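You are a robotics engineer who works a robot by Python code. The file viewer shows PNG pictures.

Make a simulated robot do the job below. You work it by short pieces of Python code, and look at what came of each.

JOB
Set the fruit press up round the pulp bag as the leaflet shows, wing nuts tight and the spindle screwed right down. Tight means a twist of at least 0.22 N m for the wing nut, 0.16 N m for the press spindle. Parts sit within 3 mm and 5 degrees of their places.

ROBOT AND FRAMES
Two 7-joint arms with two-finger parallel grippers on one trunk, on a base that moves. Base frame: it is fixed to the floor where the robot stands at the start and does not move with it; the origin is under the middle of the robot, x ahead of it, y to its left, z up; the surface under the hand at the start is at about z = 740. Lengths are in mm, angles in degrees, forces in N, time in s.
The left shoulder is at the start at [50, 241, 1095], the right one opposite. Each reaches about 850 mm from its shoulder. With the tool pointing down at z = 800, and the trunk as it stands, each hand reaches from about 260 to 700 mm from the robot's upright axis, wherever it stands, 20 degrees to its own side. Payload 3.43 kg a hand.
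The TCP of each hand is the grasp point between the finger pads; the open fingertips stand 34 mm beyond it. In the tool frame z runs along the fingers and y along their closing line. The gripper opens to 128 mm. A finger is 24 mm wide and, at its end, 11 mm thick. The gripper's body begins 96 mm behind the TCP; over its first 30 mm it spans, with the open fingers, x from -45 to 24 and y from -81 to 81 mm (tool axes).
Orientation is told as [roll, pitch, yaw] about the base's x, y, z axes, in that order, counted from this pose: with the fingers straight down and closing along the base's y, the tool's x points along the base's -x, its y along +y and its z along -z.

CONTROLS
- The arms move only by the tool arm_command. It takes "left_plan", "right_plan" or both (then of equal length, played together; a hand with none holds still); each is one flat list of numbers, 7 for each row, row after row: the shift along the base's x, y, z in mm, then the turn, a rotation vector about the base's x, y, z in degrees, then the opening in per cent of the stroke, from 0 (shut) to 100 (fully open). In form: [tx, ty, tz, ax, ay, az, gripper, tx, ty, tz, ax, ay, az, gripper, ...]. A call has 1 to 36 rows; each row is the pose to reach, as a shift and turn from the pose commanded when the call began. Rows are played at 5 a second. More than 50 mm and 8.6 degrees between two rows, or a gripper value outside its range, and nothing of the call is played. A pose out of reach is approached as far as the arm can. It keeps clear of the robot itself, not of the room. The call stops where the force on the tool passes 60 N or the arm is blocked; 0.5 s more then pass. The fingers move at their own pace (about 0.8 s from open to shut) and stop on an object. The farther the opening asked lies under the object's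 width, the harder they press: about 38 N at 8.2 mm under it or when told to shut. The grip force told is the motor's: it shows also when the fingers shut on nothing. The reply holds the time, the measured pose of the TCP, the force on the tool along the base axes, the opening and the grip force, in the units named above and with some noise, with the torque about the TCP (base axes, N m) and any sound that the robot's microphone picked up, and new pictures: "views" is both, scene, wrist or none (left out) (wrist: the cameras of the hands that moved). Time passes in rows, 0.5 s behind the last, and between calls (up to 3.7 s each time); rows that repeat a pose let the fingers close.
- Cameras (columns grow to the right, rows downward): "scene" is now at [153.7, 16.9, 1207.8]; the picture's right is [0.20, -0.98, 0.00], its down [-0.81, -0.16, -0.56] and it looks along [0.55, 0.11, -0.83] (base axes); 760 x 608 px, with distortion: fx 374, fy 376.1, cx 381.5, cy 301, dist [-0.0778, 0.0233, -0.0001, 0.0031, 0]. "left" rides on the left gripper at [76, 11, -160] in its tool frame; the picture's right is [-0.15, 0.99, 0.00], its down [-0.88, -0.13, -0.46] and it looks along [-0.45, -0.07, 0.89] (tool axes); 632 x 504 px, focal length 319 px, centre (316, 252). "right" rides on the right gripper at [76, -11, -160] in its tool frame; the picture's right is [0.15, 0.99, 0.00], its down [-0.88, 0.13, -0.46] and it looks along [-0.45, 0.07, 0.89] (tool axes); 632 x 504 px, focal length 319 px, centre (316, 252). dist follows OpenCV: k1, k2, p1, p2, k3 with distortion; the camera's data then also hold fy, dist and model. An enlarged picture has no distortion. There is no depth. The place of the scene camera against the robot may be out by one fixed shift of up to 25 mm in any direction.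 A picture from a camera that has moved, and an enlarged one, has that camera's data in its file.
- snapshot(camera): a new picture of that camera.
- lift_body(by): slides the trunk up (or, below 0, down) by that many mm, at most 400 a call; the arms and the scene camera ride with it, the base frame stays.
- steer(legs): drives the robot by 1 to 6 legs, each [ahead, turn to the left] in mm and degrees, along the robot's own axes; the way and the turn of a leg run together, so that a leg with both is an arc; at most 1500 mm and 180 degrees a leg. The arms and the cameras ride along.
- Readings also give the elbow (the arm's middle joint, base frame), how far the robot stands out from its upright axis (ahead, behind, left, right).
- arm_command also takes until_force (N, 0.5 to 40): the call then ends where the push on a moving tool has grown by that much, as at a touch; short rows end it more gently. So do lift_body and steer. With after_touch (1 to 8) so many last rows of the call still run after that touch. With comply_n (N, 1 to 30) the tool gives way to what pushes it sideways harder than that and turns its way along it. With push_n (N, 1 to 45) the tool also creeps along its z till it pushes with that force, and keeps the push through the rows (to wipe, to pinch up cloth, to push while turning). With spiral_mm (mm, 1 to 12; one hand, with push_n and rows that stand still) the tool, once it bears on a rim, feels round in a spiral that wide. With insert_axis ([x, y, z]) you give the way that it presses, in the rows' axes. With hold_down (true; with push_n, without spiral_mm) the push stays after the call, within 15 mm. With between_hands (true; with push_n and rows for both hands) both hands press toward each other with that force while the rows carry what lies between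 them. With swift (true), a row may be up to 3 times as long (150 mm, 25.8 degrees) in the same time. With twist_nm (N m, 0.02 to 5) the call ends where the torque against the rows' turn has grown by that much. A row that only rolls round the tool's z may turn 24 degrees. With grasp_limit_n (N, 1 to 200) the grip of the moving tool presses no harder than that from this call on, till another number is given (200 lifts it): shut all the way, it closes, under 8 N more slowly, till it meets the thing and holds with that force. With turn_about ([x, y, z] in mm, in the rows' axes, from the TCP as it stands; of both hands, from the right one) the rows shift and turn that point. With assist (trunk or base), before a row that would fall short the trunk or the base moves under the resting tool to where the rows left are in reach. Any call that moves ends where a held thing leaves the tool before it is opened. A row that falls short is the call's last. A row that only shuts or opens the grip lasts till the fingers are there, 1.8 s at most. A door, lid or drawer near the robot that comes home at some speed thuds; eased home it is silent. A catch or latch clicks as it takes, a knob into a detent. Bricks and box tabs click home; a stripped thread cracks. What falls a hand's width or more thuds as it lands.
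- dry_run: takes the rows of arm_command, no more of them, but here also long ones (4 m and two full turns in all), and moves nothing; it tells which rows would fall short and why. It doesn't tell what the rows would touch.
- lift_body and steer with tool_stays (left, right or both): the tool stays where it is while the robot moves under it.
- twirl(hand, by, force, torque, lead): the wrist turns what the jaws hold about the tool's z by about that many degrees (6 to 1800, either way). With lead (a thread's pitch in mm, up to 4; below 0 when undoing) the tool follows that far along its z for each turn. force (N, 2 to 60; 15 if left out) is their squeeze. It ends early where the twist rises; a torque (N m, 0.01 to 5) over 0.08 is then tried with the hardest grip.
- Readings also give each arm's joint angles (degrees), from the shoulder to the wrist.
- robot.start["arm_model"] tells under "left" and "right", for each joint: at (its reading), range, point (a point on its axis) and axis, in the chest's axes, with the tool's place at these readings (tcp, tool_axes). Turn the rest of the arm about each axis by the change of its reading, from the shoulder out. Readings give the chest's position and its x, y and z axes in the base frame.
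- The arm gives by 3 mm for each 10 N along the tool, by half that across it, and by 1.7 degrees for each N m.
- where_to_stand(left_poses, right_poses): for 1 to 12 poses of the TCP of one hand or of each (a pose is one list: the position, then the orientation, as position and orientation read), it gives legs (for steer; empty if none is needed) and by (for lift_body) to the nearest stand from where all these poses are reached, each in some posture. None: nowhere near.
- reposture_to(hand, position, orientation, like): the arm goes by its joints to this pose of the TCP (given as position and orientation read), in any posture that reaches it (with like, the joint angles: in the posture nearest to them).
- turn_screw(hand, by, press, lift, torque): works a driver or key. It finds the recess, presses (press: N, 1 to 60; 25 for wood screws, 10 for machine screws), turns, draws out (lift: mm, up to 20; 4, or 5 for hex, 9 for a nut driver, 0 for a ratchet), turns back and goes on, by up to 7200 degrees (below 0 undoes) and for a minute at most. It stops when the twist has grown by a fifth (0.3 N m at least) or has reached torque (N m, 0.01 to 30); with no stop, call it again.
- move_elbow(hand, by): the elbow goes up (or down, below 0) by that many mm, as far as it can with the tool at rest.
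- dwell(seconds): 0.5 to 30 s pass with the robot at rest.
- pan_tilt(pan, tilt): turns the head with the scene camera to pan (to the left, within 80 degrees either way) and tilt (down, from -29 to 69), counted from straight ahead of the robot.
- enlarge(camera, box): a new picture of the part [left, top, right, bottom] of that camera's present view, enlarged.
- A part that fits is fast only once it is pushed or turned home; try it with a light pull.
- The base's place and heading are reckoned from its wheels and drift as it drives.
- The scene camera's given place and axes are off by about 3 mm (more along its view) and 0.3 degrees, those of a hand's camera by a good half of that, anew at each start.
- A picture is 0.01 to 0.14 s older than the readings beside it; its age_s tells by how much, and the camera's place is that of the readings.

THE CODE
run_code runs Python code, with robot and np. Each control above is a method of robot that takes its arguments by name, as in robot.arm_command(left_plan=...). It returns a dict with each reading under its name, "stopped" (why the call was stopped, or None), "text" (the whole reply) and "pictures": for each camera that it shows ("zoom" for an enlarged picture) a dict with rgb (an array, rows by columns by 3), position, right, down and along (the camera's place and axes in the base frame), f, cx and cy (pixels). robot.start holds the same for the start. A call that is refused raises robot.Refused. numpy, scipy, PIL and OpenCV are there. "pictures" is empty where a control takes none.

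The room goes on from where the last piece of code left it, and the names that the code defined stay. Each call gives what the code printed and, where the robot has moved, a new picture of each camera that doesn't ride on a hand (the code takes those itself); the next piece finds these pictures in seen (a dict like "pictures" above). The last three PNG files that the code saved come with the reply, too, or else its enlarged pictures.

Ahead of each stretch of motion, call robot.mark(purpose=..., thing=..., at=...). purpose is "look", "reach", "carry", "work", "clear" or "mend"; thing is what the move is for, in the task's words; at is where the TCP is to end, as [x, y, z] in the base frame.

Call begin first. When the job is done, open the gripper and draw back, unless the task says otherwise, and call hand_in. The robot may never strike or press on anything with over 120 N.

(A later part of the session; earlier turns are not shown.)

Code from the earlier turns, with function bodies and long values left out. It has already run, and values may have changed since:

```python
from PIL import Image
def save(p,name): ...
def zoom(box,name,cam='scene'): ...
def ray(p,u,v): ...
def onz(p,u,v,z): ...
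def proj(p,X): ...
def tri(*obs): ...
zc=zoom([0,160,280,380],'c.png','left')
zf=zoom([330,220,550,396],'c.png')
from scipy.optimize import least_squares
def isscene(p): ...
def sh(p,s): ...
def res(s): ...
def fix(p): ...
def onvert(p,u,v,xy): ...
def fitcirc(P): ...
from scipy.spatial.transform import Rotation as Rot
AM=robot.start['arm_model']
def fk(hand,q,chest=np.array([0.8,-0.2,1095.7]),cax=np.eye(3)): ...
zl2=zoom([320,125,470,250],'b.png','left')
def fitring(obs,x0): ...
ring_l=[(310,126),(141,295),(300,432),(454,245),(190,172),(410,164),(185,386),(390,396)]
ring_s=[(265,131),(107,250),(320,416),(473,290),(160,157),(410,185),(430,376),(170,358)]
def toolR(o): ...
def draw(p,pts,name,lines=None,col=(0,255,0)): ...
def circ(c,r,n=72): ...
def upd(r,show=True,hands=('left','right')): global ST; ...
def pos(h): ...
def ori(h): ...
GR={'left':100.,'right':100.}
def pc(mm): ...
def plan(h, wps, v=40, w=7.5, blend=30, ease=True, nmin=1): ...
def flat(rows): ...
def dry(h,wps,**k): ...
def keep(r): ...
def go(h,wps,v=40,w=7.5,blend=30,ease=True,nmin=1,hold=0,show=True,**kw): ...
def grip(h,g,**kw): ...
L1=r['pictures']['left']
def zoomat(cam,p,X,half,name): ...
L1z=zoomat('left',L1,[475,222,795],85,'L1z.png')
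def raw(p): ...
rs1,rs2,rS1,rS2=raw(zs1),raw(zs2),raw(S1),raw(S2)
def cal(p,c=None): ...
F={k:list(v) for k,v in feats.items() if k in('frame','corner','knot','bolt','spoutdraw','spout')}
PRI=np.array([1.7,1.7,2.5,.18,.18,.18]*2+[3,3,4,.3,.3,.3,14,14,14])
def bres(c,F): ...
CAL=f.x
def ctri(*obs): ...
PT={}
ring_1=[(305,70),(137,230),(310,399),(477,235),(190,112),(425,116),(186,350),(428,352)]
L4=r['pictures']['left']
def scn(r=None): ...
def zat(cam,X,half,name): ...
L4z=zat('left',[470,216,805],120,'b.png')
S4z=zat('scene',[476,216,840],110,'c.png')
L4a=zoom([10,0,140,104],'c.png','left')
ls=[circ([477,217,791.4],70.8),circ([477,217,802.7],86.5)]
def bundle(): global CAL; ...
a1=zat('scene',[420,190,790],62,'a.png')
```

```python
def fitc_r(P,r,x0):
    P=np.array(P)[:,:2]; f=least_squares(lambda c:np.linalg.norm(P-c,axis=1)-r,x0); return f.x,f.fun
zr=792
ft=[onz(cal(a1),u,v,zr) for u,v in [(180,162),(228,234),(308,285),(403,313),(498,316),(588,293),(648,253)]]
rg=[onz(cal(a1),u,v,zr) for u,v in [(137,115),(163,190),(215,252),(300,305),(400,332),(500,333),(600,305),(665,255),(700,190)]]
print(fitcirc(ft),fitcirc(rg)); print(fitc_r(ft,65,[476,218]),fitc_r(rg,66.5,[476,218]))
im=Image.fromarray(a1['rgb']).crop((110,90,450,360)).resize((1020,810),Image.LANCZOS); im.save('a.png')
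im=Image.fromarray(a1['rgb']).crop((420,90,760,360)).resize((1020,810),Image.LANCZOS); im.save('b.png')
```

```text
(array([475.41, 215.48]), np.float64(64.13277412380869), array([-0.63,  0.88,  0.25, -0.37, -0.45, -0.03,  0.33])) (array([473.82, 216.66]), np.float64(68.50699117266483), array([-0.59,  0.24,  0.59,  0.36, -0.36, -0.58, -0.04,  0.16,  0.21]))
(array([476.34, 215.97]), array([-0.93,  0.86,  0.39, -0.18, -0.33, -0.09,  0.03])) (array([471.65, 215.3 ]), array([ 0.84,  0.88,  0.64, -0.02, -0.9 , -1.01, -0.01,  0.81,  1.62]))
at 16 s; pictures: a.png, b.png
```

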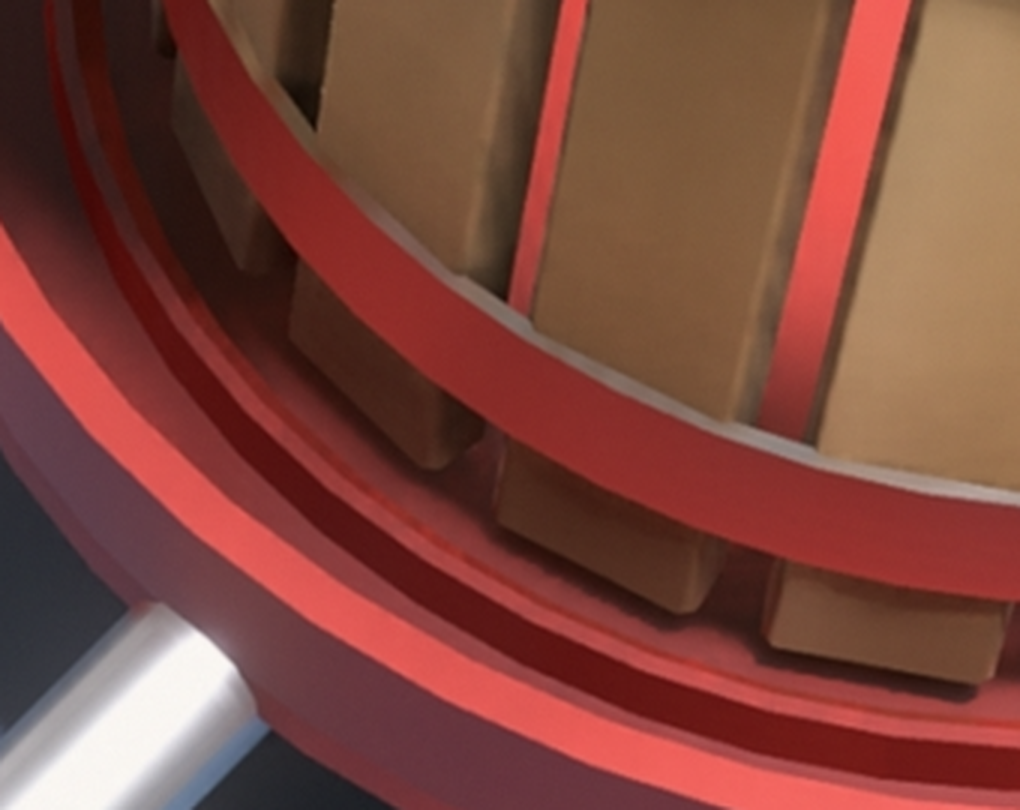

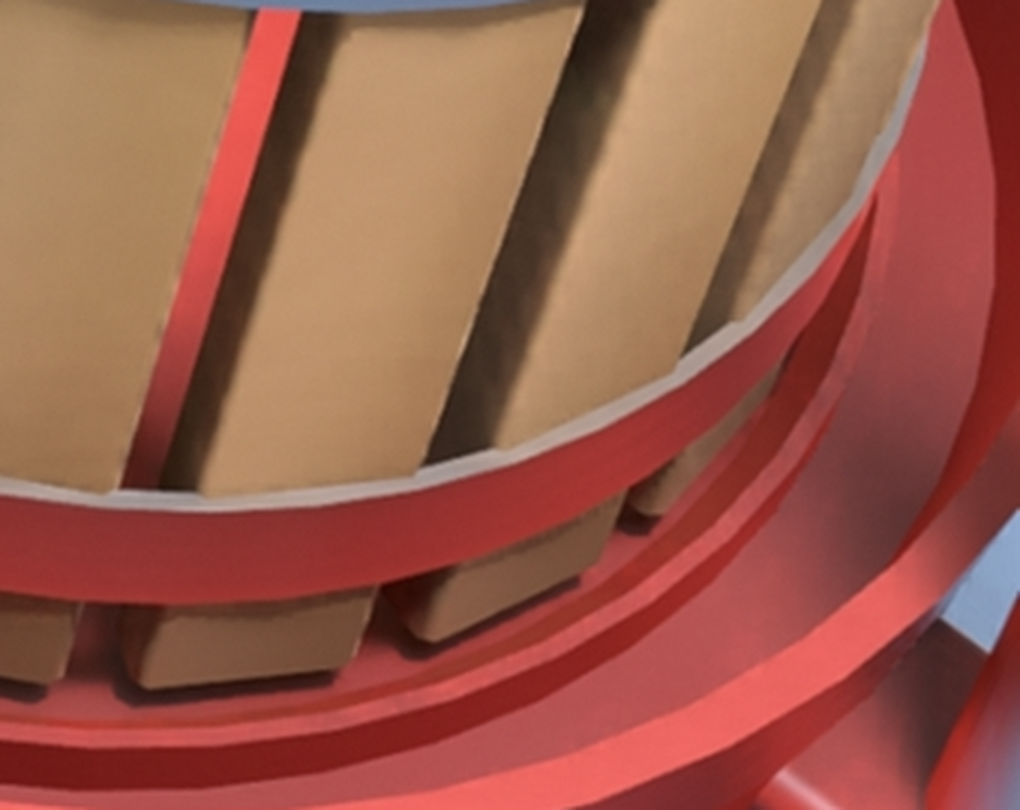

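```python
def cmd(h,rows,show=True,**kw):
    r=robot.arm_command(**{h+'_plan':flat(rows)},**kw); GR[h]=float(np.array(rows).ravel()[-1]); upd(r,show,(h,)); keep(r); return r
r=cmd('left',[[-1.5,-.7,-.5,0.2,0,0,0],[-2.2,-1,-2,0.4,0,0,0],[-2.2,-1,-4,0.4,0,0,0],[-2.2,-1,-6,0.4,0,0,0],[-2.2,-1,-8,0.4,0,0,0],[-2.2,-1,-10,0.4,0,0,0]],until_force=8)
a1=zat('scene',[420,190,790],62,'a.png')
a3=zat('left',[510,265,790],52,'c.png')
```

```text
t 17.5 stopped: stopped in row 4 (left hand): the force on the tool changed by as much as was asked; the commanded pose now lies on the row's line, as far along as the tool got
  left [414.5, 225.7, 897.9] [-0.6, -0.7, 78.2] F [-1.2, 1.2, -1.9] M [0.07, 0.18, 0.06] w 6.4 g 37.9 
    q [119.3, 49.5, -118.4, 114.3, -75.9, 77.8, -43.1] elbow [240.1, 465.0, 1192.0]
  chest [0.8, -0.1, 1095.8] base [1.7, 0.1, -0.3]
   left joints allow a turn about the tool's z of : [130.0, -220.0]
   stopped in row 4 (left hand) : the force on the tool changed by as much as was asked; the commanded pose now lies on the row's line, as far along as the tool got
at 17 s; pictures: scene, a.png, c.png
```

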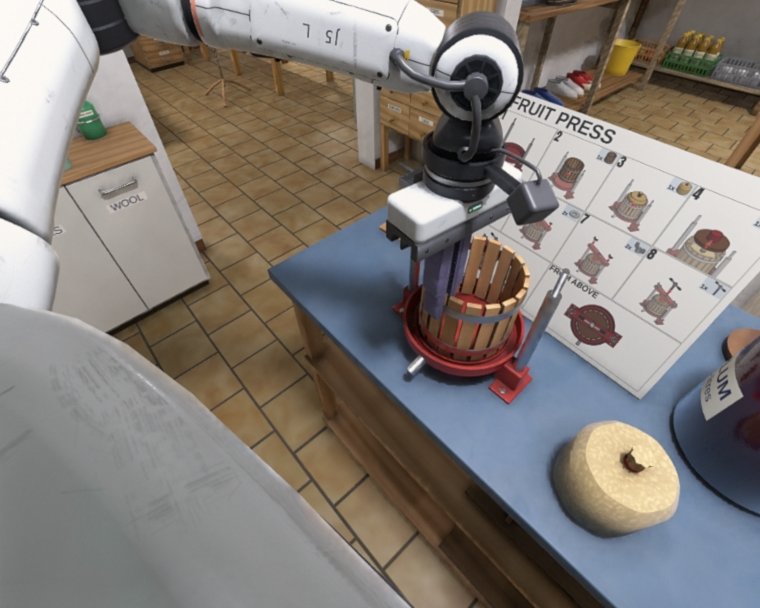

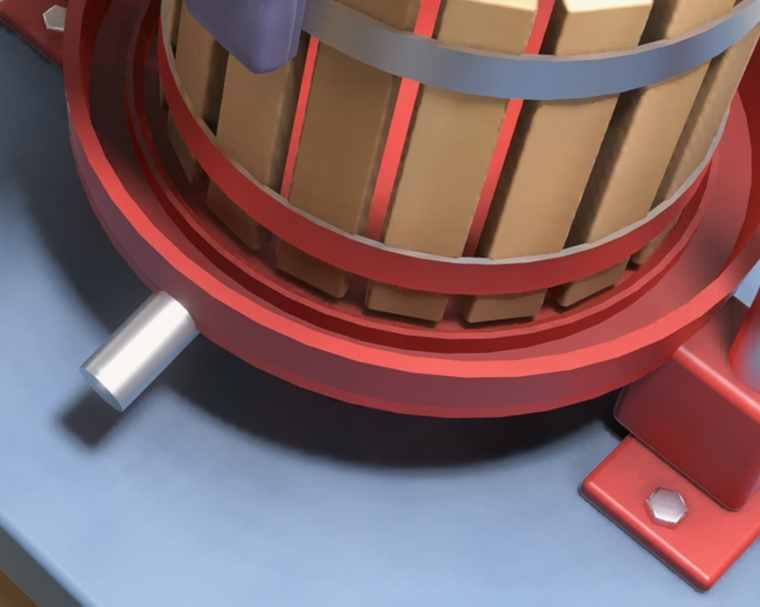

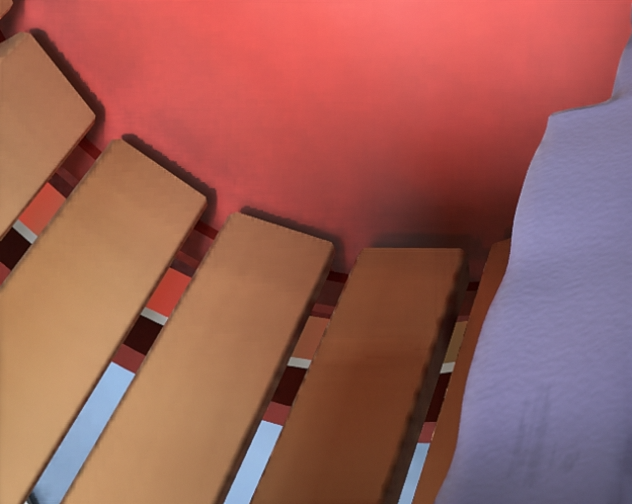

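```python
robot.mark(purpose='clear',thing='basket',at=[414,226,960])
r=grip('left',pc(38))
robot.mark(purpose='reach',thing='pulp bag',at=[408,-34,862])
W=dry('left',[([414,226,985],[0,0,78],None),([395,110,985],70,pc(50)),([407,-34,930],60,pc(56))],blend=35)
r=go('left',[([414,226,985],[0,0,78],None),([395,110,985],70,pc(50)),([407,-34,930],60,pc(56))],blend=35,views='wrist'); L6=r['pictures']['left']; save(L6,'a.png')
L6z=zat('left',[408,-34,820],110,'b.png')
a1=zat('scene',[470,212,820],95,'c.png')
```

```text
t 18.2 stopped: None
  left [415.3, 224.5, 897.2] [-0.5, -0.5, 77.7] F [-0.3, 0.0, 0.0] M [-0.03, 0.02, -0.02] w 38.3 g 0.1 
    q [119.1, 49.3, -118.3, 114.2, -75.9, 77.7, -43.5] elbow [244.3, 465.4, 1192.6]
  chest [0.8, -0.3, 1095.8] base [1.7, -0.0, -0.3]
   left_mean force : [-0.64, 1.91, 1.14]
   right_mean force : [0.07, -0.06, 0.19]
   left joints allow a turn about the tool's z of : [130.0, -220.0]
11 rows: every row is in reach
t 20.9 stopped: None
  left [405.8, -30.6, 927.8] [0.4, -0.1, 60.1] F [0.0, 0.2, 0.4] M [-0.01, 0.0, 0.01] w 56.9 g 0.0 
    q [114.9, 5.9, -106.2, 91.4, -64.6, 77.5, -41.0] elbow [332.3, 253.5, 1222.1]
  chest [-0.6, 0.3, 1096.6] base [1.7, 0.1, -0.3]
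   left joints allow a turn about the tool's z of : [130.0, -240.0]
at 21 s; pictures: scene, a.png, b.png, c.png
```

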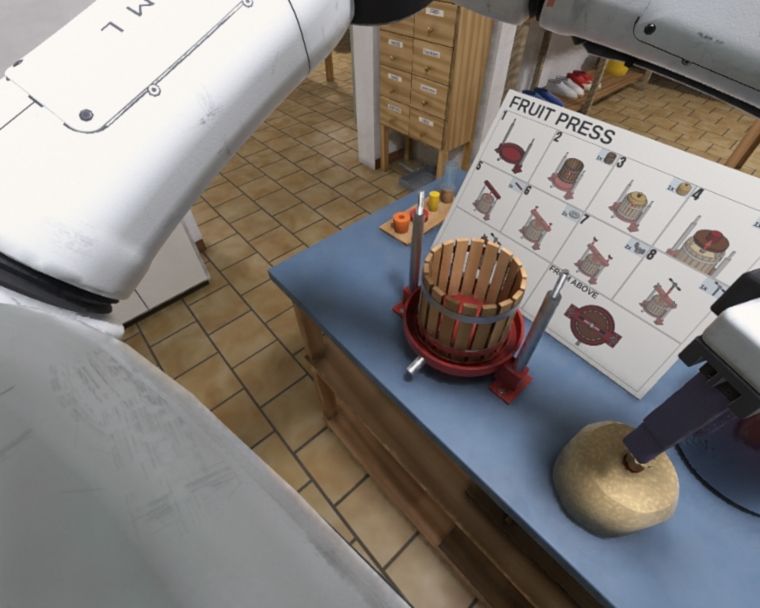

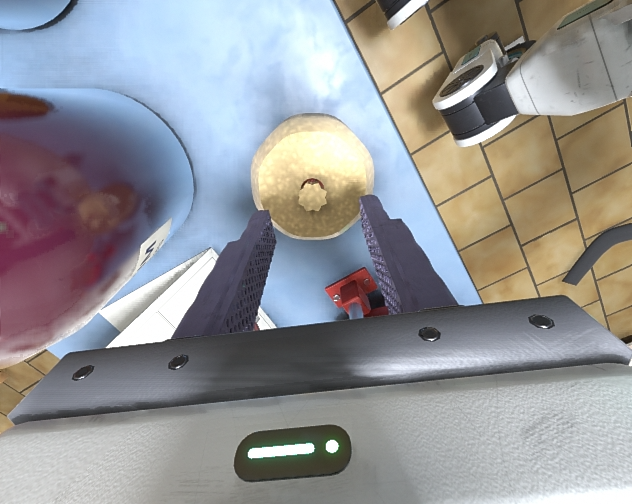

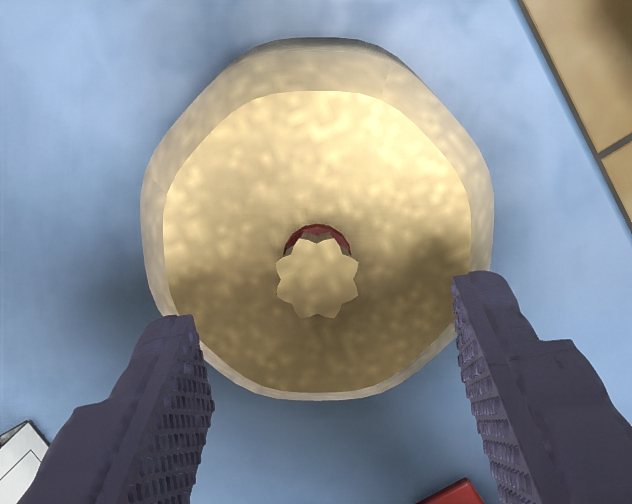

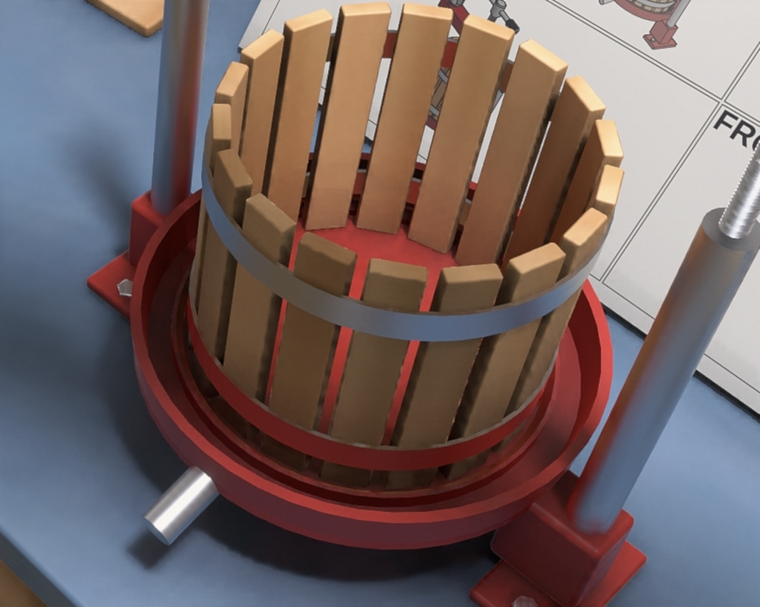

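```python
F['knot'].append((L6z,317,278)); F['corner'].append((L6z,27,421))
bundle()
K=PT['knot']
print('knot r',[np.linalg.norm(onz(cal(L6z),u,v,K[2])-K) for u,v in [(358,262),(357,296),(276,262),(301,316),(353,279)]])
print('neck base',onvert(cal(zf),497,358,K[:2]+[-8,2]),'tie',onvert(cal(zf),499,348,K[:2]+[-10,2.5]))
top=[(310,91),(163,240),(315,392),(470,240),(205,142),(425,135),(420,351),(215,352)]
tops=[(480,232),(371,320),(510,451),(632,360),(400,258),(580,275),(415,415),(600,425)]
print('shoulder',fitring([(cal(L6z),top),(cal(zf),tops)],[408,-34,815,48]))
print('outline',fitcirc([onz(cal(L6z),u,v,800) for u,v in [(141,230),(494,220),(320,401),(165,315),(455,325),(235,378),(400,375)]]))
bt=[(230,84),(262,45),(308,20),(365,9),(426,11),(487,27),(542,56),(584,94),(607,138),(607,186),(583,227),(535,257),(470,273),(397,269),(327,248),(270,213),(232,172),(221,127)]
print('basket',fitcirc([onz(cal(a1),u,v,897) for u,v in bt])[:2])
print('basket',fitcirc([onz(cal(a1),u,v,900) for u,v in bt])[:2])
```

```text
[[-0.15, -1.46, -0.86], [-0.25, -0.24, 0.04], [0.75, -0.08, -0.84], [0.11, 0.01, 0.12], [1.13, 2.44, -2.07], [-0.06, -0.24, 0.44], [3.27, 12.4, -0.27]]
frame [568.53 -29.35 749.18] [0.08 0.12 0.1 ]
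corner [563.72 -36.69 742.37] [0.23 0.22 0.57 0.54]
knot [407.36 -34.88 848.26] [0.29 0.64 0.52 0.38]
bolt [443.72 118.86 749.29] [0.33 0.47 0.24 0.82 1.51 0.63]
spout [367.98 226.35 776.63] [0.88 1.01 0.36 0.64]
spoutdraw [584.21  70.98 754.62] [0.3  0.7  0.46]
studR [464.11 116.08 965.33] [1.24 0.18 0.3  0.97 0.25]
studL [482.32 312.09 968.6 ] [0.41 0.15 0.38]
shR [463.63 116.17 930.43] [1.08 0.59 0.19 0.82 0.39]
shL [482.97 312.6  932.63] [0.47 0.35 0.32]
boltL [464.33 318.07 748.88] [1.36 0.5  0.97]
lfBL [624.74 368.88 753.47] [1.17 2.22 2.43]
lfM [595.45 170.58 754.73] [1.17 0.55 1.28]
knot r [np.float64(12.309294978892037), np.float64(12.287647261290479), np.float64(11.67315949245758), np.float64(11.44978978579868), np.float64(10.108423045762908)]
neck base [398.82 -35.02 822.83] tie [396.97 -33.94 832.25]
shoulder (array([407.24, -34.69, 823.27,  45.11]), np.float64(0.8312459369424626))
outline (array([409.13, -33.42]), np.float64(56.01534891300424), array([-0.46,  0.91,  1.15,  0.26, -1.13, -0.14, -0.63]))
basket (array([474.46, 216.23]), np.float64(60.93041727475818))
basket (array([471.38, 214.9 ]), np.float64(60.365775378062956))
at 21 s; pictures: none, as the robot has not moved
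```

```python
r=go('left',[([407.4,-34.8,862],60,pc(50))],v=30)
r=grip('left',0,views='wrist'); save(r['pictures']['left'],'a.png'); Lg=r['pictures']['left']
W=dry('left',[([410,-30,960],62,None),([428,10,1108],68,None),([473,215,1108],78,None),([473,215,1035],78,None)],blend=50)
```

```text
t 22.4 stopped: None
  left [408.1, -35.7, 864.5] [-0.2, 0.1, 60.1] F [-0.5, -0.4, 0.2] M [0.02, -0.02, -0.01] w 50.8 g 0.0 
    q [109.0, 4.2, -110.6, 92.2, -70.8, 70.9, -38.6] elbow [342.8, 243.9, 1189.3]
  chest [-0.6, 0.3, 1096.6] base [1.7, 0.1, -0.3]
   left joints allow a turn about the tool's z of : [130.0, -210.0]
t 23.1 stopped: None
  left [407.6, -35.3, 864.7] [-0.1, 0.1, 60.1] F [-2.0, 1.8, 0.6] M [-0.04, 0.0, 0.0] w 22.5 g 38.4 
    q [109.0, 4.2, -110.6, 92.2, -70.7, 71.0, -38.6] elbow [342.8, 243.9, 1189.3]
  chest [-0.7, 0.4, 1096.6] base [1.7, 0.1, -0.3]
   left_mean force : [-0.8, 0.88, 0.18]
   right_mean force : [-0.08, -0.12, 0.07]
   left joints allow a turn about the tool's z of : [130.0, -210.0]
15 rows: every row is in reach
at 23 s; pictures: scene, a.png
```

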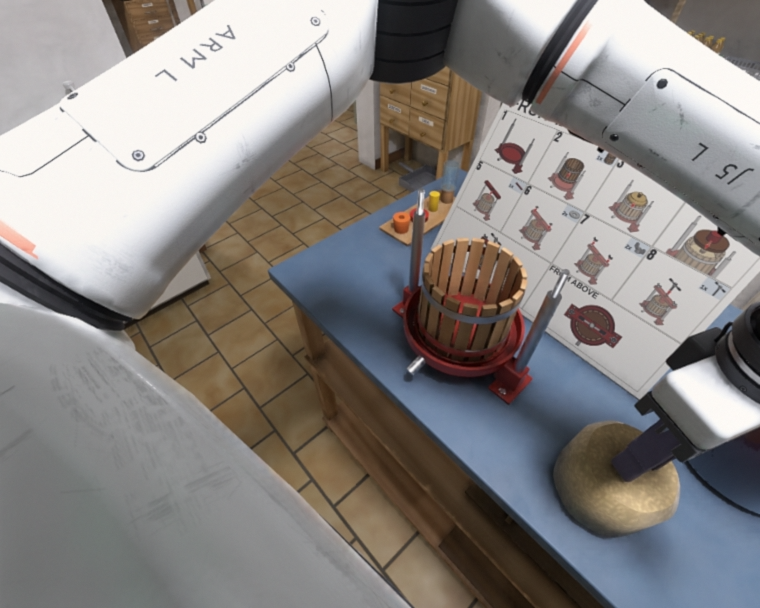

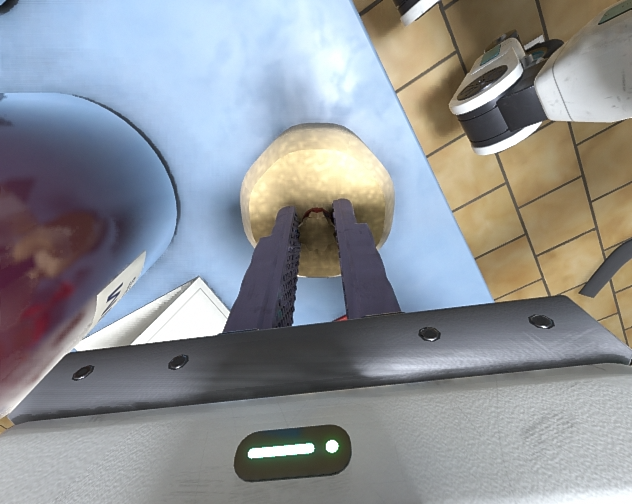

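```python
robot.mark(purpose='carry',thing='pulp bag',at=[473,215,912])
r=go('left',[([410,-30,960],62,None),([428,10,1112],68,None),([473,215,1112],78,None),([473,215,1036],78,None)],v=34,blend=50,views='wrist'); L7=r['pictures']['left']; save(L7,'a.png')
L7z=zat('left',[473,215,900],125,'b.png')
a1=zat('scene',[473,215,900],110,'c.png')
```

```text
t 27.3 stopped: None
  left [472.4, 213.7, 1034.5] [-0.3, 0.1, 77.8] F [1.2, -0.6, -7.6] M [-0.03, -0.01, -0.02] w 22.4 g 38.2 
    q [124.5, 39.5, -107.2, 90.4, -64.0, 95.3, -54.0] elbow [262.9, 422.7, 1233.7]
  chest [-0.6, -0.4, 1095.0] base [1.7, 0.1, -0.3]
   left joints allow a turn about the tool's z of : [120.0, -240.0]
at 27 s; pictures: scene, a.png, b.png, c.png
```

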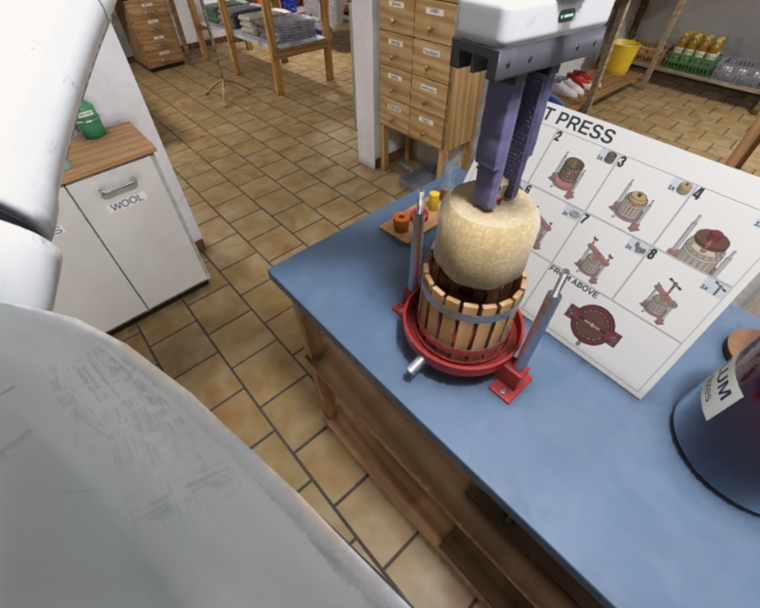

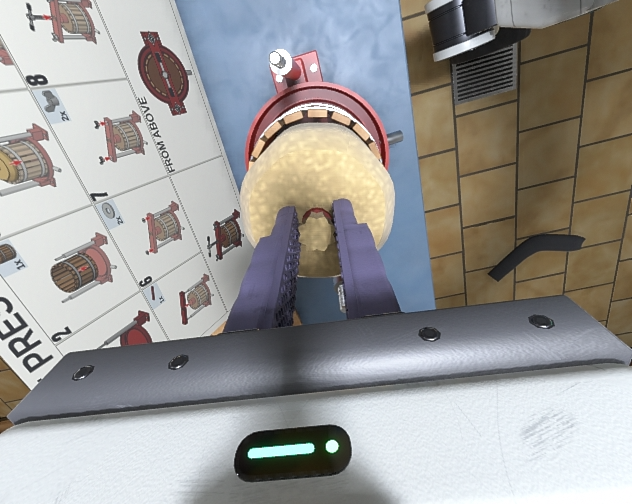

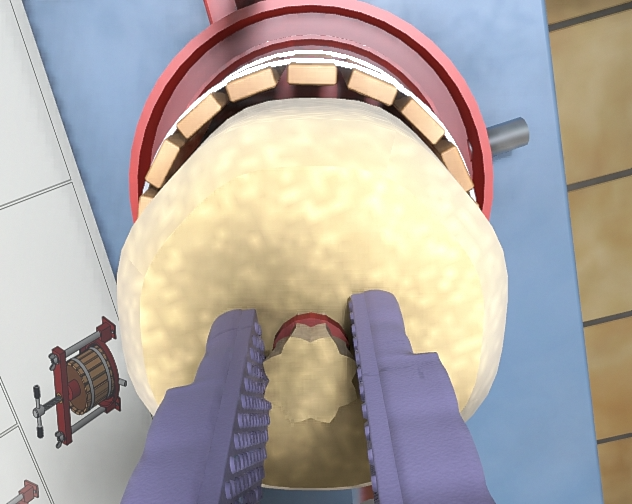

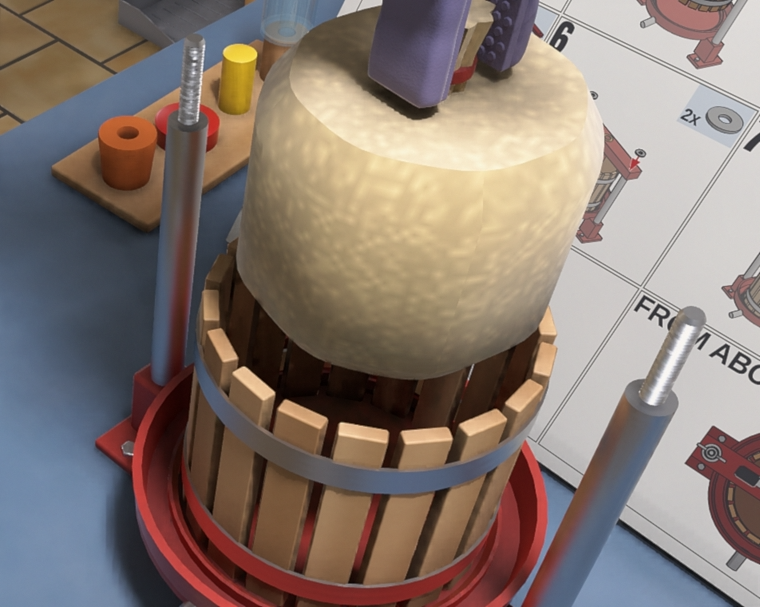

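```python
P_=[onz(cal(L7z),u,v,897) for u,v in [(312,74),(252,85),(200,117),(163,165),(373,87),(423,121),(458,170)]]
print(fitcirc(P_)[:2],fitc_r(P_,61,[474,215])[0])
c=fitc_r(P_,61,[474,215])[0]
L7a=zat('left',[464,116,965],52,'L7a.png')
if np.linalg.norm(c-[474,215])<3:
    r=go('left',[([c[0],c[1],1026],78,None),([c[0],c[1],900],78,None)],v=6,blend=3,ease=False,until_force=10,views='wrist'); save(r['pictures']['left'],'a.png')
    a1=zat('scene',[473,215,870],110,'c.png')
```

```text
(array([475.66, 214.03]), np.float64(60.69208582687715)) [475.8  214.38]
t 33.5 stopped: stopped in row 23 (left hand): the force on the tool changed by as much as was asked; the commanded pose now lies on the row's line, as far along as the tool got
  left [478.3, 215.3, 909.1] [0.1, -0.3, 77.8] F [-0.3, 0.2, -4.9] M [-0.01, -0.03, 0.02] w 22.4 g 38.6 
    q [113.2, 41.7, -112.5, 97.6, -73.9, 81.8, -50.9] elbow [276.5, 434.0, 1183.3]
  chest [0.9, 1.2, 1094.3] base [1.7, 0.1, -0.3]
   left joints allow a turn about the tool's z of : [120.0, -230.0]
   stopped in row 23 (left hand) : the force on the tool changed by as much as was asked; the commanded pose now lies on the row's line, as far along as the tool got
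at 33 s; pictures: scene, L7a.png, a.png, c.png
```

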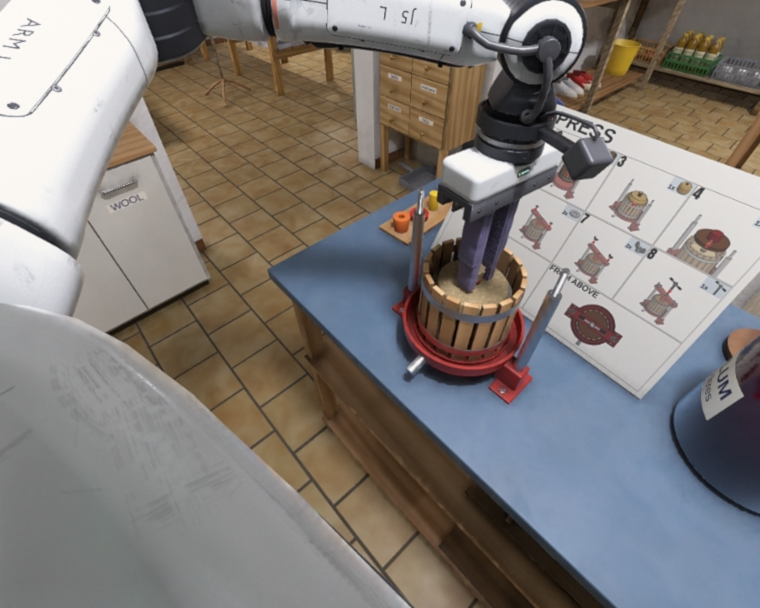

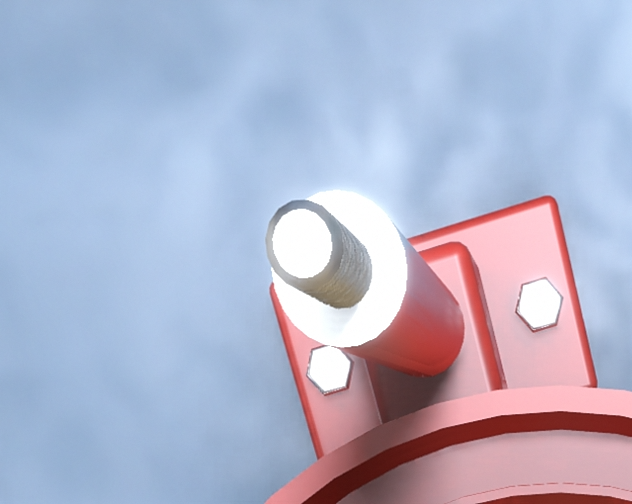

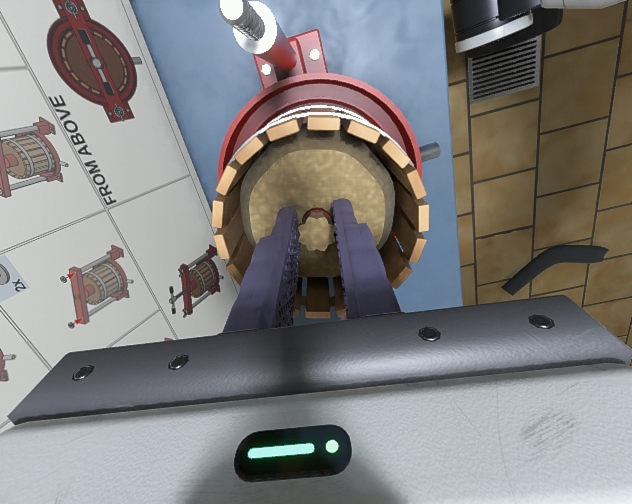

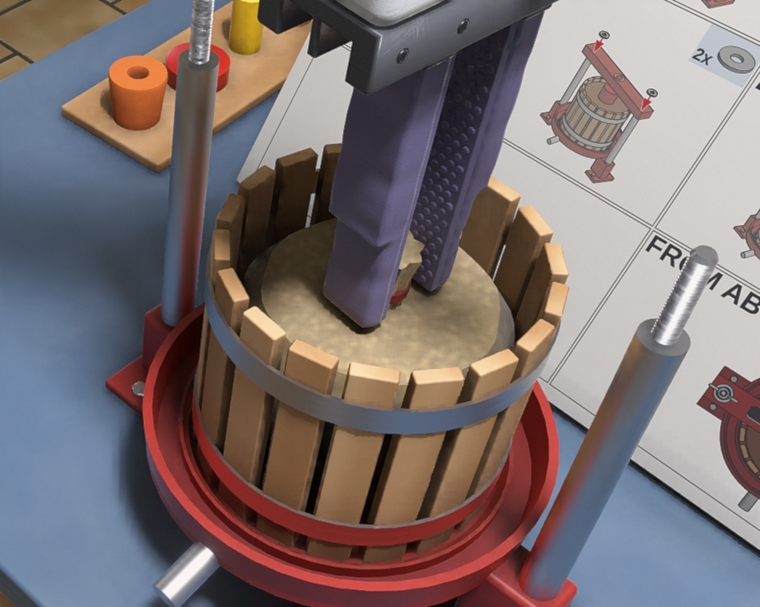

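```python
L8=r['pictures']['left']
F['studR'].append((L7a,302,243)); F['shR'].append((L7a,339,268)); F['bolt'].append((L7a,539,303)); F['bolt'].append((L8,314.5,54))
F['bolt2']=[(L7a,329,369),(L8,266,69)]
bundle()
L8z=zat('left',[475,215,880],135,'b.png')
```

```text
[[-0.72, -0.87, -0.62], [-0.27, -0.22, 0.04], [0.79, 0.28, -0.5], [0.07, -0.0, 0.1], [0.85, 2.66, -2.26], [0.08, -0.35, 0.33], [4.26, 10.41, -1.96]]
frame [568.9  -29.48 750.02] [0.08 0.07 0.12]
corner [563.93 -36.72 743.48] [0.41 0.32 0.45 0.39]
knot [407.82 -35.09 849.1 ] [0.25 0.4  0.54 0.36]
bolt [444.48 118.64 748.95] [0.12 0.09 0.43 0.72 1.46 1.09 0.44 0.96]
spout [368.75 226.17 776.33] [0.67 1.76 0.12 1.2 ]
spoutdraw [584.56  70.68 755.34] [0.4  0.81 0.57]
studR [465.92 115.5  963.57] [1.26 0.19 0.12 1.06 0.62 0.56]
studL [484.22 312.64 966.78] [0.3  0.09 0.35]
shR [465.59 115.63 928.35] [1.18 0.54 0.4  0.94 0.84 0.66]
shL [484.8  313.1  930.75] [0.52 0.43 0.28]
boltL [465.51 318.31 747.33] [1.36 0.67 0.87]
lfBL [626.36 369.45 752.19] [1.33 2.17 2.36]
lfM [596.97 170.48 753.52] [1.21 0.58 1.1 ]
bolt2 [491.6  111.91 713.1 ] [0.02 0.02]
at 33 s; pictures: b.png
```

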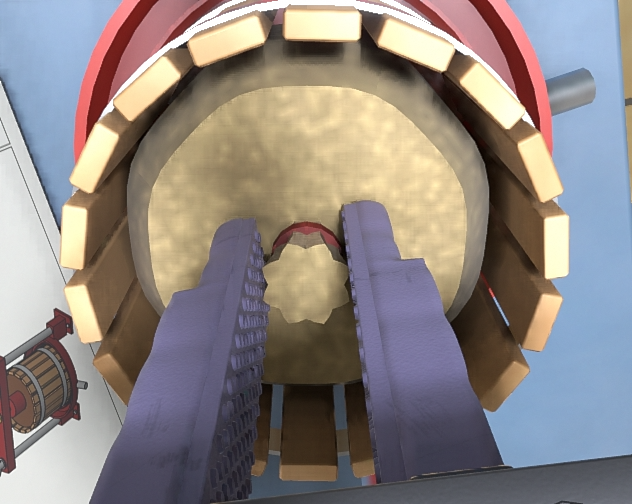

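```python
del F['bolt2']
bt=[(322,25),(415,45),(490,94),(538,162),(556,241),(543,321),(228,41),(148,88),(95,158),(72,237),(83,313),(308,474)]
for z in (895,897): print(fitcirc([onz(cal(L8z),u,v,z) for u,v in bt])[:2], onz(cal(L8z),305,284,z-2))
```

```text
(array([476.46, 216.44]), np.float64(61.217470824820104)) [479.1  216.76 893.  ]
(array([476.16, 215.58]), np.float64(60.51443215260613)) [478.78 215.91 895.  ]
at 33 s; pictures: none, as the robot has not moved
```

```python
r=cmd('left',[[-1.5,-.2,1,0,0,0,0],[-2.8,-.3,0.8,0,0,0,0],[-2.8,-.3,-1.2,0,0,0,0]])
L8z=zat('left',[475,215,880],135,'b.png')
```

```text
t 34.3 stopped: None
  left [473.7, 214.7, 908.7] [0.1, -0.2, 77.8] F [-0.7, 0.9, -1.1] M [-0.07, -0.08, -0.03] w 22.4 g 38.4 
    q [113.3, 42.1, -112.4, 98.4, -74.0, 81.7, -50.4] elbow [274.9, 435.3, 1182.9]
  chest [0.5, 1.2, 1094.5] base [1.7, 0.1, -0.3]
   left joints allow a turn about the tool's z of : [120.0, -230.0]
at 34 s; pictures: scene, b.png
```

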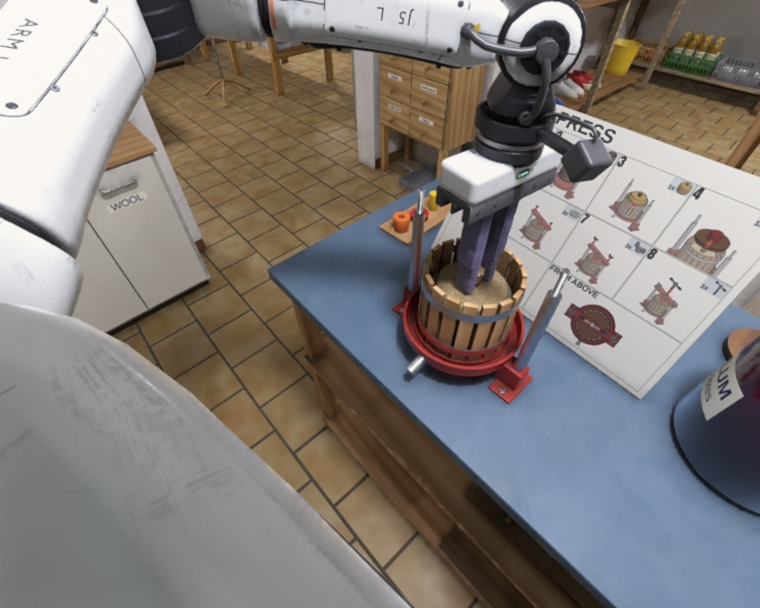

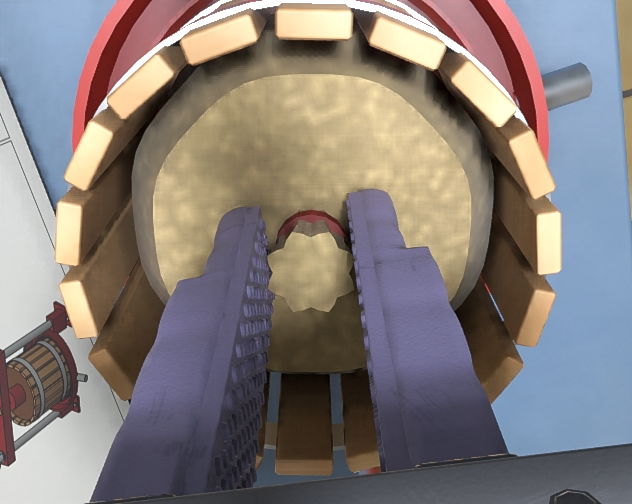

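```python
bt=[(314,23),(407,43),(483,92),(531,160),(549,238),(536,318),(220,38),(141,85),(90,155),(69,232),(79,308),(303,468)]
print(fitcirc([onz(cal(L8z),u,v,897) for u,v in bt])[:2], onz(cal(L8z),310,272,895))
print('plate',onz(cal(L1),52,260,755),onz(cal(L1),42,269,790),onz(cal(L1),42,269,800), ctri((L1,42,269),(zc,512,400)))
Image.fromarray(L1['rgb']).crop((0,200,160,380)).resize((800,900),Image.LANCZOS).save('a.png')
def Rz(a): return Rot.from_euler('z',a,degrees=True).as_matrix()
def ik(hand,p,o,q0,base=(0,0,0),zc=1095.7,q3=None,elbow=None):
    chest=np.array([base[0],base[1],zc]); cax=Rz(base[2]).T
    Rt=toolR(o if np.ndim(o) else [0,0,o]); rg=np.array(AM[hand]['range'])
    def res(q):
        P,t,A=fk(hand,q,chest,cax)
        e=np.r_[t-p,Rot.from_matrix(A@Rt.T).as_rotvec(degrees=True)*3,(q-q0)*0.002]
        if q3 is not None: e=np.r_[e,(q[2]-q3)*0.2]
        return e
    f=least_squares(res,np.clip(q0,rg[:,0]+.1,rg[:,1]-.1),bounds=(rg[:,0],rg[:,1]))
    P,t,A=fk(hand,f.x,chest,cax)
    return f.x,P,np.linalg.norm(f.fun[:6])
PLUM=np.array([582,-160.]);APPLE=np.array([488,-367.])
def jar(c,prof):
    out=[]
    zs=np.arange(740,prof[-1][0]+1,6); rs=np.interp(zs,[a for a,b in prof],[b for a,b in prof])
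    for z,rr in zip(np.r_[zs,prof[-1][0]],np.r_[rs,prof[-1][1]]): out.append(circ([c[0],c[1],z],rr,36))
    return np.vstack(out)
prof=[(740,87),(930,87),(955,78),(975,55),(998,21),(1042,22)]
OB={'plum':jar(PLUM,prof+[(1055,18),(1118,20)]),'apple':jar(APPLE,prof)}
a_,b_=np.meshgrid(np.linspace(0,1,40),np.linspace(0,1,30))
OB['leaf']=np.array([564,-37,742])+a_.reshape(-1,1)*np.array([58,415,0])+b_.reshape(-1,1)*np.array([156,-23,265])
def segd(P,a,b):
    d=b-a;t=np.clip((P-a)@d/(d@d),0,1);return np.linalg.norm(P-a-t[:,None]*d,axis=1).min()
def armclear(P): return {k:round(min(segd(O,P[1],P[3]),segd(O,P[3],P[5]))-45) for k,O in OB.items()}
q0=np.array([115,30,-115,70,-70,80,0.])
targets={'plate':([745,-160,800],-150),'washer':([657,-360,785],-150),'spindle':([737,-388,880],-150),'studL':([484,313,1030],-130),'ctr':([475,215,1110],-130),'ctrlow':([475,215,930],-130)}
for base,zc_ in [((100,0,0),1200),((95,20,25),1200),((60,20,40),1200),((60,20,40),1100),((60,-60,50),1200)]:
    print(base,zc_)
    for k,(p,y) in targets.items():
        q,P,e=ik('right',np.array(p),y,q0,base,zc_,q3=-125)
        print('  ',k,round(e),q.round(),P[3].round(),armclear(P))
```

```text
(array([476.73, 214.03]), np.float64(60.556565293416426)) [476.18 213.42 895.  ]
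plate [ 752.64 -171.13  755.  ] [ 748.37 -163.21  790.  ] [ 739.42 -155.71  800.  ] (array([ 774.72, -183.79,  763.15]), [1.7496410060895513, 1.7496410060894123])
(100, 0, 0) 1200
   plate 7 [  77.   -4. -125.    8.  -58.   71.  -19.] [ 447. -201. 1117.] {'plum': -41, 'apple': 118, 'leaf': 62}
   washer 0 [  87.   37. -125.   59.  -71.   58.  -13.] [ 405. -416. 1176.] {'plum': 106, 'apple': 16, 'leaf': 262}
   spindle 0 [  85.   19. -125.   12.  -55.   79.  -39.] [ 447. -325. 1164.] {'plum': 128, 'apple': 67, 'leaf': 294}
   studL 71 [100. -23. -91.  62. -81.  72.  36.] [ 423. -102. 1247.] {'plum': 152, 'apple': 266, 'leaf': 331}
   ctr 15 [117. -23. -93.  57. -63.  88.  30.] [ 399. -102. 1323.] {'plum': 223, 'apple': 301, 'leaf': 395}
   ctrlow 12 [ 87. -23. -93.  62. -92.  84.  35.] [ 427. -102. 1182.] {'plum': 114, 'apple': 237, 'leaf': 278}
(95, 20, 25) 1200
   plate 0 [  90.   51. -125.   68.  -75.   58.    7.] [ 528. -300. 1190.] {'plum': 23, 'apple': 109, 'leaf': 62}
   washer 0 [  90.   83. -125.   82.  -84.   56.   -8.] [ 418. -433. 1189.] {'plum': 106, 'apple': 26, 'leaf': 262}
   spindle 0 [ 102.   76. -125.   62.  -76.   71.  -22.] [ 451. -407. 1208.] {'plum': 177, 'apple': 98, 'leaf': 301}
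   studL 0 [ 120.  -16. -125.   59.  -41.   74.   33.] [ 436.   24. 1335.] {'plum': 234, 'apple': 284, 'leaf': 340}
   ctr 0 [ 138.    0. -125.   84.  -35.   72.   34.] [ 432.  -73. 1422.] {'plum': 253, 'apple': 284, 'leaf': 395}
   ctrlow 0 [ 114.    1. -125.   91.  -62.   58.   49.] [ 499.  -45. 1315.] {'plum': 179, 'apple': 279, 'leaf': 278}
(60, 20, 40) 1200
   plate 0 [  91.   73. -125.   71.  -78.   58.    4.] [ 522. -289. 1191.] {'plum': 16, 'apple': 113, 'leaf': 62}
   washer 0 [  90.  103. -125.   79.  -82.   55.  -16.] [ 411. -400. 1189.] {'plum': 106, 'apple': 21, 'leaf': 262}
   spindle 0 [ 111.   96. -125.   58.  -84.   77.  -28.] [ 444. -377. 1184.] {'plum': 160, 'apple': 79, 'leaf': 301}
   studL 0 [ 120.    8. -125.   76.  -52.   72.   42.] [ 479.   23. 1345.] {'plum': 223, 'apple': 303, 'leaf': 340}
   ctr 0 [ 136.   23. -125.   96.  -49.   77.   44.] [ 483.  -80. 1403.] {'plum': 226, 'apple': 302, 'leaf': 395}
   ctrlow 0 [ 113.   25. -125.  102.  -73.   62.   57.] [ 535.  -48. 1300.] {'plum': 157, 'apple': 291, 'leaf': 276}
(60, 20, 40) 1100
   plate 0 [ 109.   80. -125.   79.  -83.   75.    7.] [ 501. -319. 1112.] {'plum': 26, 'apple': 31, 'leaf': 62}
   washer 0 [ 151.  126. -125.   87. -123.  106.  -23.] [ 366. -378.  947.] {'plum': 90, 'apple': -43, 'leaf': 262}
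   spindle 0 [ 143.  100. -125.   61. -106.  101.  -28.] [ 441. -377. 1063.] {'plum': 149, 'apple': -19, 'leaf': 298}
   studL 0 [ 130.    6. -125.   68.  -42.   83.   36.] [ 451.   15. 1288.] {'plum': 194, 'apple': 248, 'leaf': 340}
   ctr 0 [ 145.   19. -125.   84.  -39.   89.   37.] [ 448.  -84. 1337.] {'plum': 189, 'apple': 248, 'leaf': 377}
   ctrlow 0 [ 127.   25. -125.  101.  -59.   69.   50.] [ 509.  -67. 1264.] {'plum': 124, 'apple': 245, 'leaf': 275}
(60, -60, 50) 1200
   plate 0 [  93.   82. -125.   79.  -83.   58.   15.] [ 549. -327. 1191.] {'plum': 41, 'apple': 109, 'leaf': 62}
   washer 0 [  93.  116. -125.   90.  -92.   57.   -4.] [ 421. -452. 1183.] {'plum': 106, 'apple': 27, 'leaf': 262}
   spindle 0 [ 148.  122. -122.   73. -122.  101.  -23.] [ 441. -406. 1069.] {'plum': 165, 'apple': -8, 'leaf': 301}
   studL 0 [ 116.    9. -125.   65.  -53.   76.   43.] [ 484.   18. 1325.] {'plum': 198, 'apple': 261, 'leaf': 340}
   ctr 0 [ 133.   24. -125.   89.  -51.   80.   49.] [ 505.  -81. 1388.] {'plum': 202, 'apple': 261, 'leaf': 388}
   ctrlow 0 [ 111.   27. -125.   95.  -72.   64.   59.] [ 545.  -49. 1291.] {'plum': 141, 'apple': 257, 'leaf': 272}
at 34 s; pictures: a.png
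```

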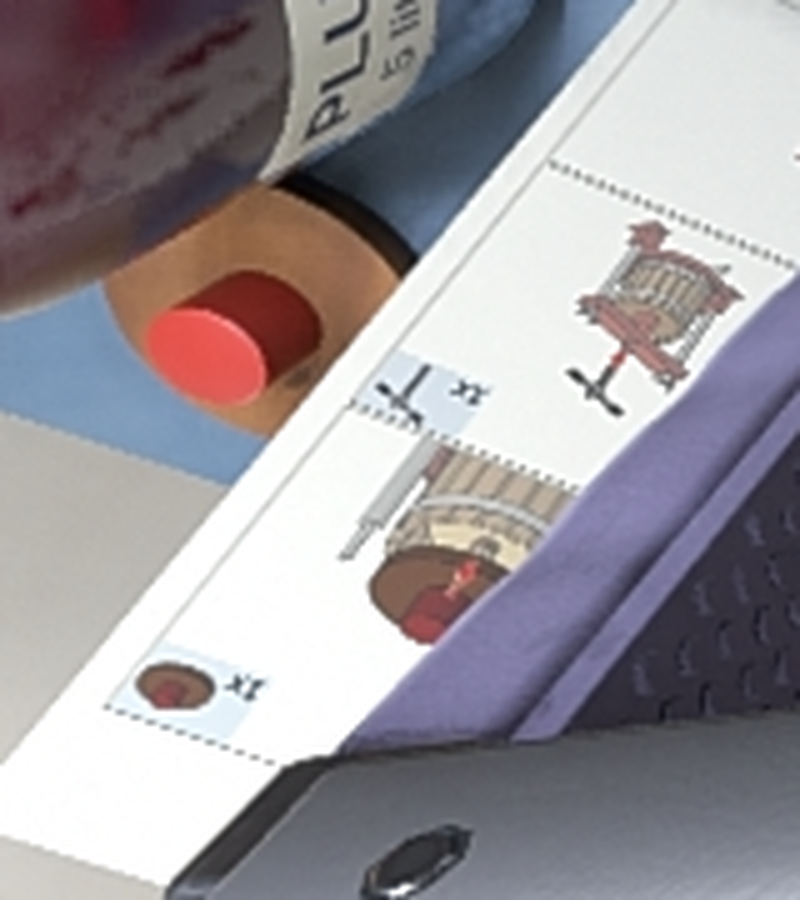

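```python
robot.mark(purpose='clear',thing='pulp bag',at=[370,250,1060])
r=grip('left',pc(52))
W=dry('left',[([474,215,1040],70,None),([370,250,1060],0,100)],blend=45)
r=go('left',[([474,215,1040],72,None),([370,250,1060],0,100)],blend=45,views='wrist'); L9=r['pictures']['left']; save(L9,'a.png')
t1=zoom([260,260,680,596],'b.png'); t1['cam']='scene'; t1['hd']=-0.3
```

```text
t 36.1 stopped: None
  left [474.6, 214.2, 908.2] [0.2, -0.2, 77.8] F [0.5, -0.2, -0.4] M [-0.05, -0.02, 0.02] w 51.5 g 0.1 
    q [113.1, 42.1, -112.4, 98.3, -74.0, 81.7, -50.5] elbow [278.1, 436.0, 1182.2]
  chest [0.7, 1.0, 1094.4] base [1.7, 0.1, -0.3]
   left_mean force : [-0.2, 0.19, -0.81]
   right_mean force : [0.11, 0.17, 0.03]
   left joints allow a turn about the tool's z of : [120.0, -230.0]
14 rows: every row is in reach
t 39.6 stopped: None
  left [369.7, 251.0, 1058.2] [-0.1, 0.0, 0.6] F [-0.3, 0.0, 0.6] M [0.0, -0.01, 0.06] w 125.6 g 0.1 
    q [124.7, 55.9, -93.4, 111.4, -61.9, 106.0, -120.6] elbow [207.2, 486.9, 1200.9]
  chest [0.7, 1.0, 1094.5] base [1.7, 0.1, -0.3]
   left joints allow a turn about the tool's z of : [50.0, -310.0]
at 40 s; pictures: scene, a.png, b.png
```

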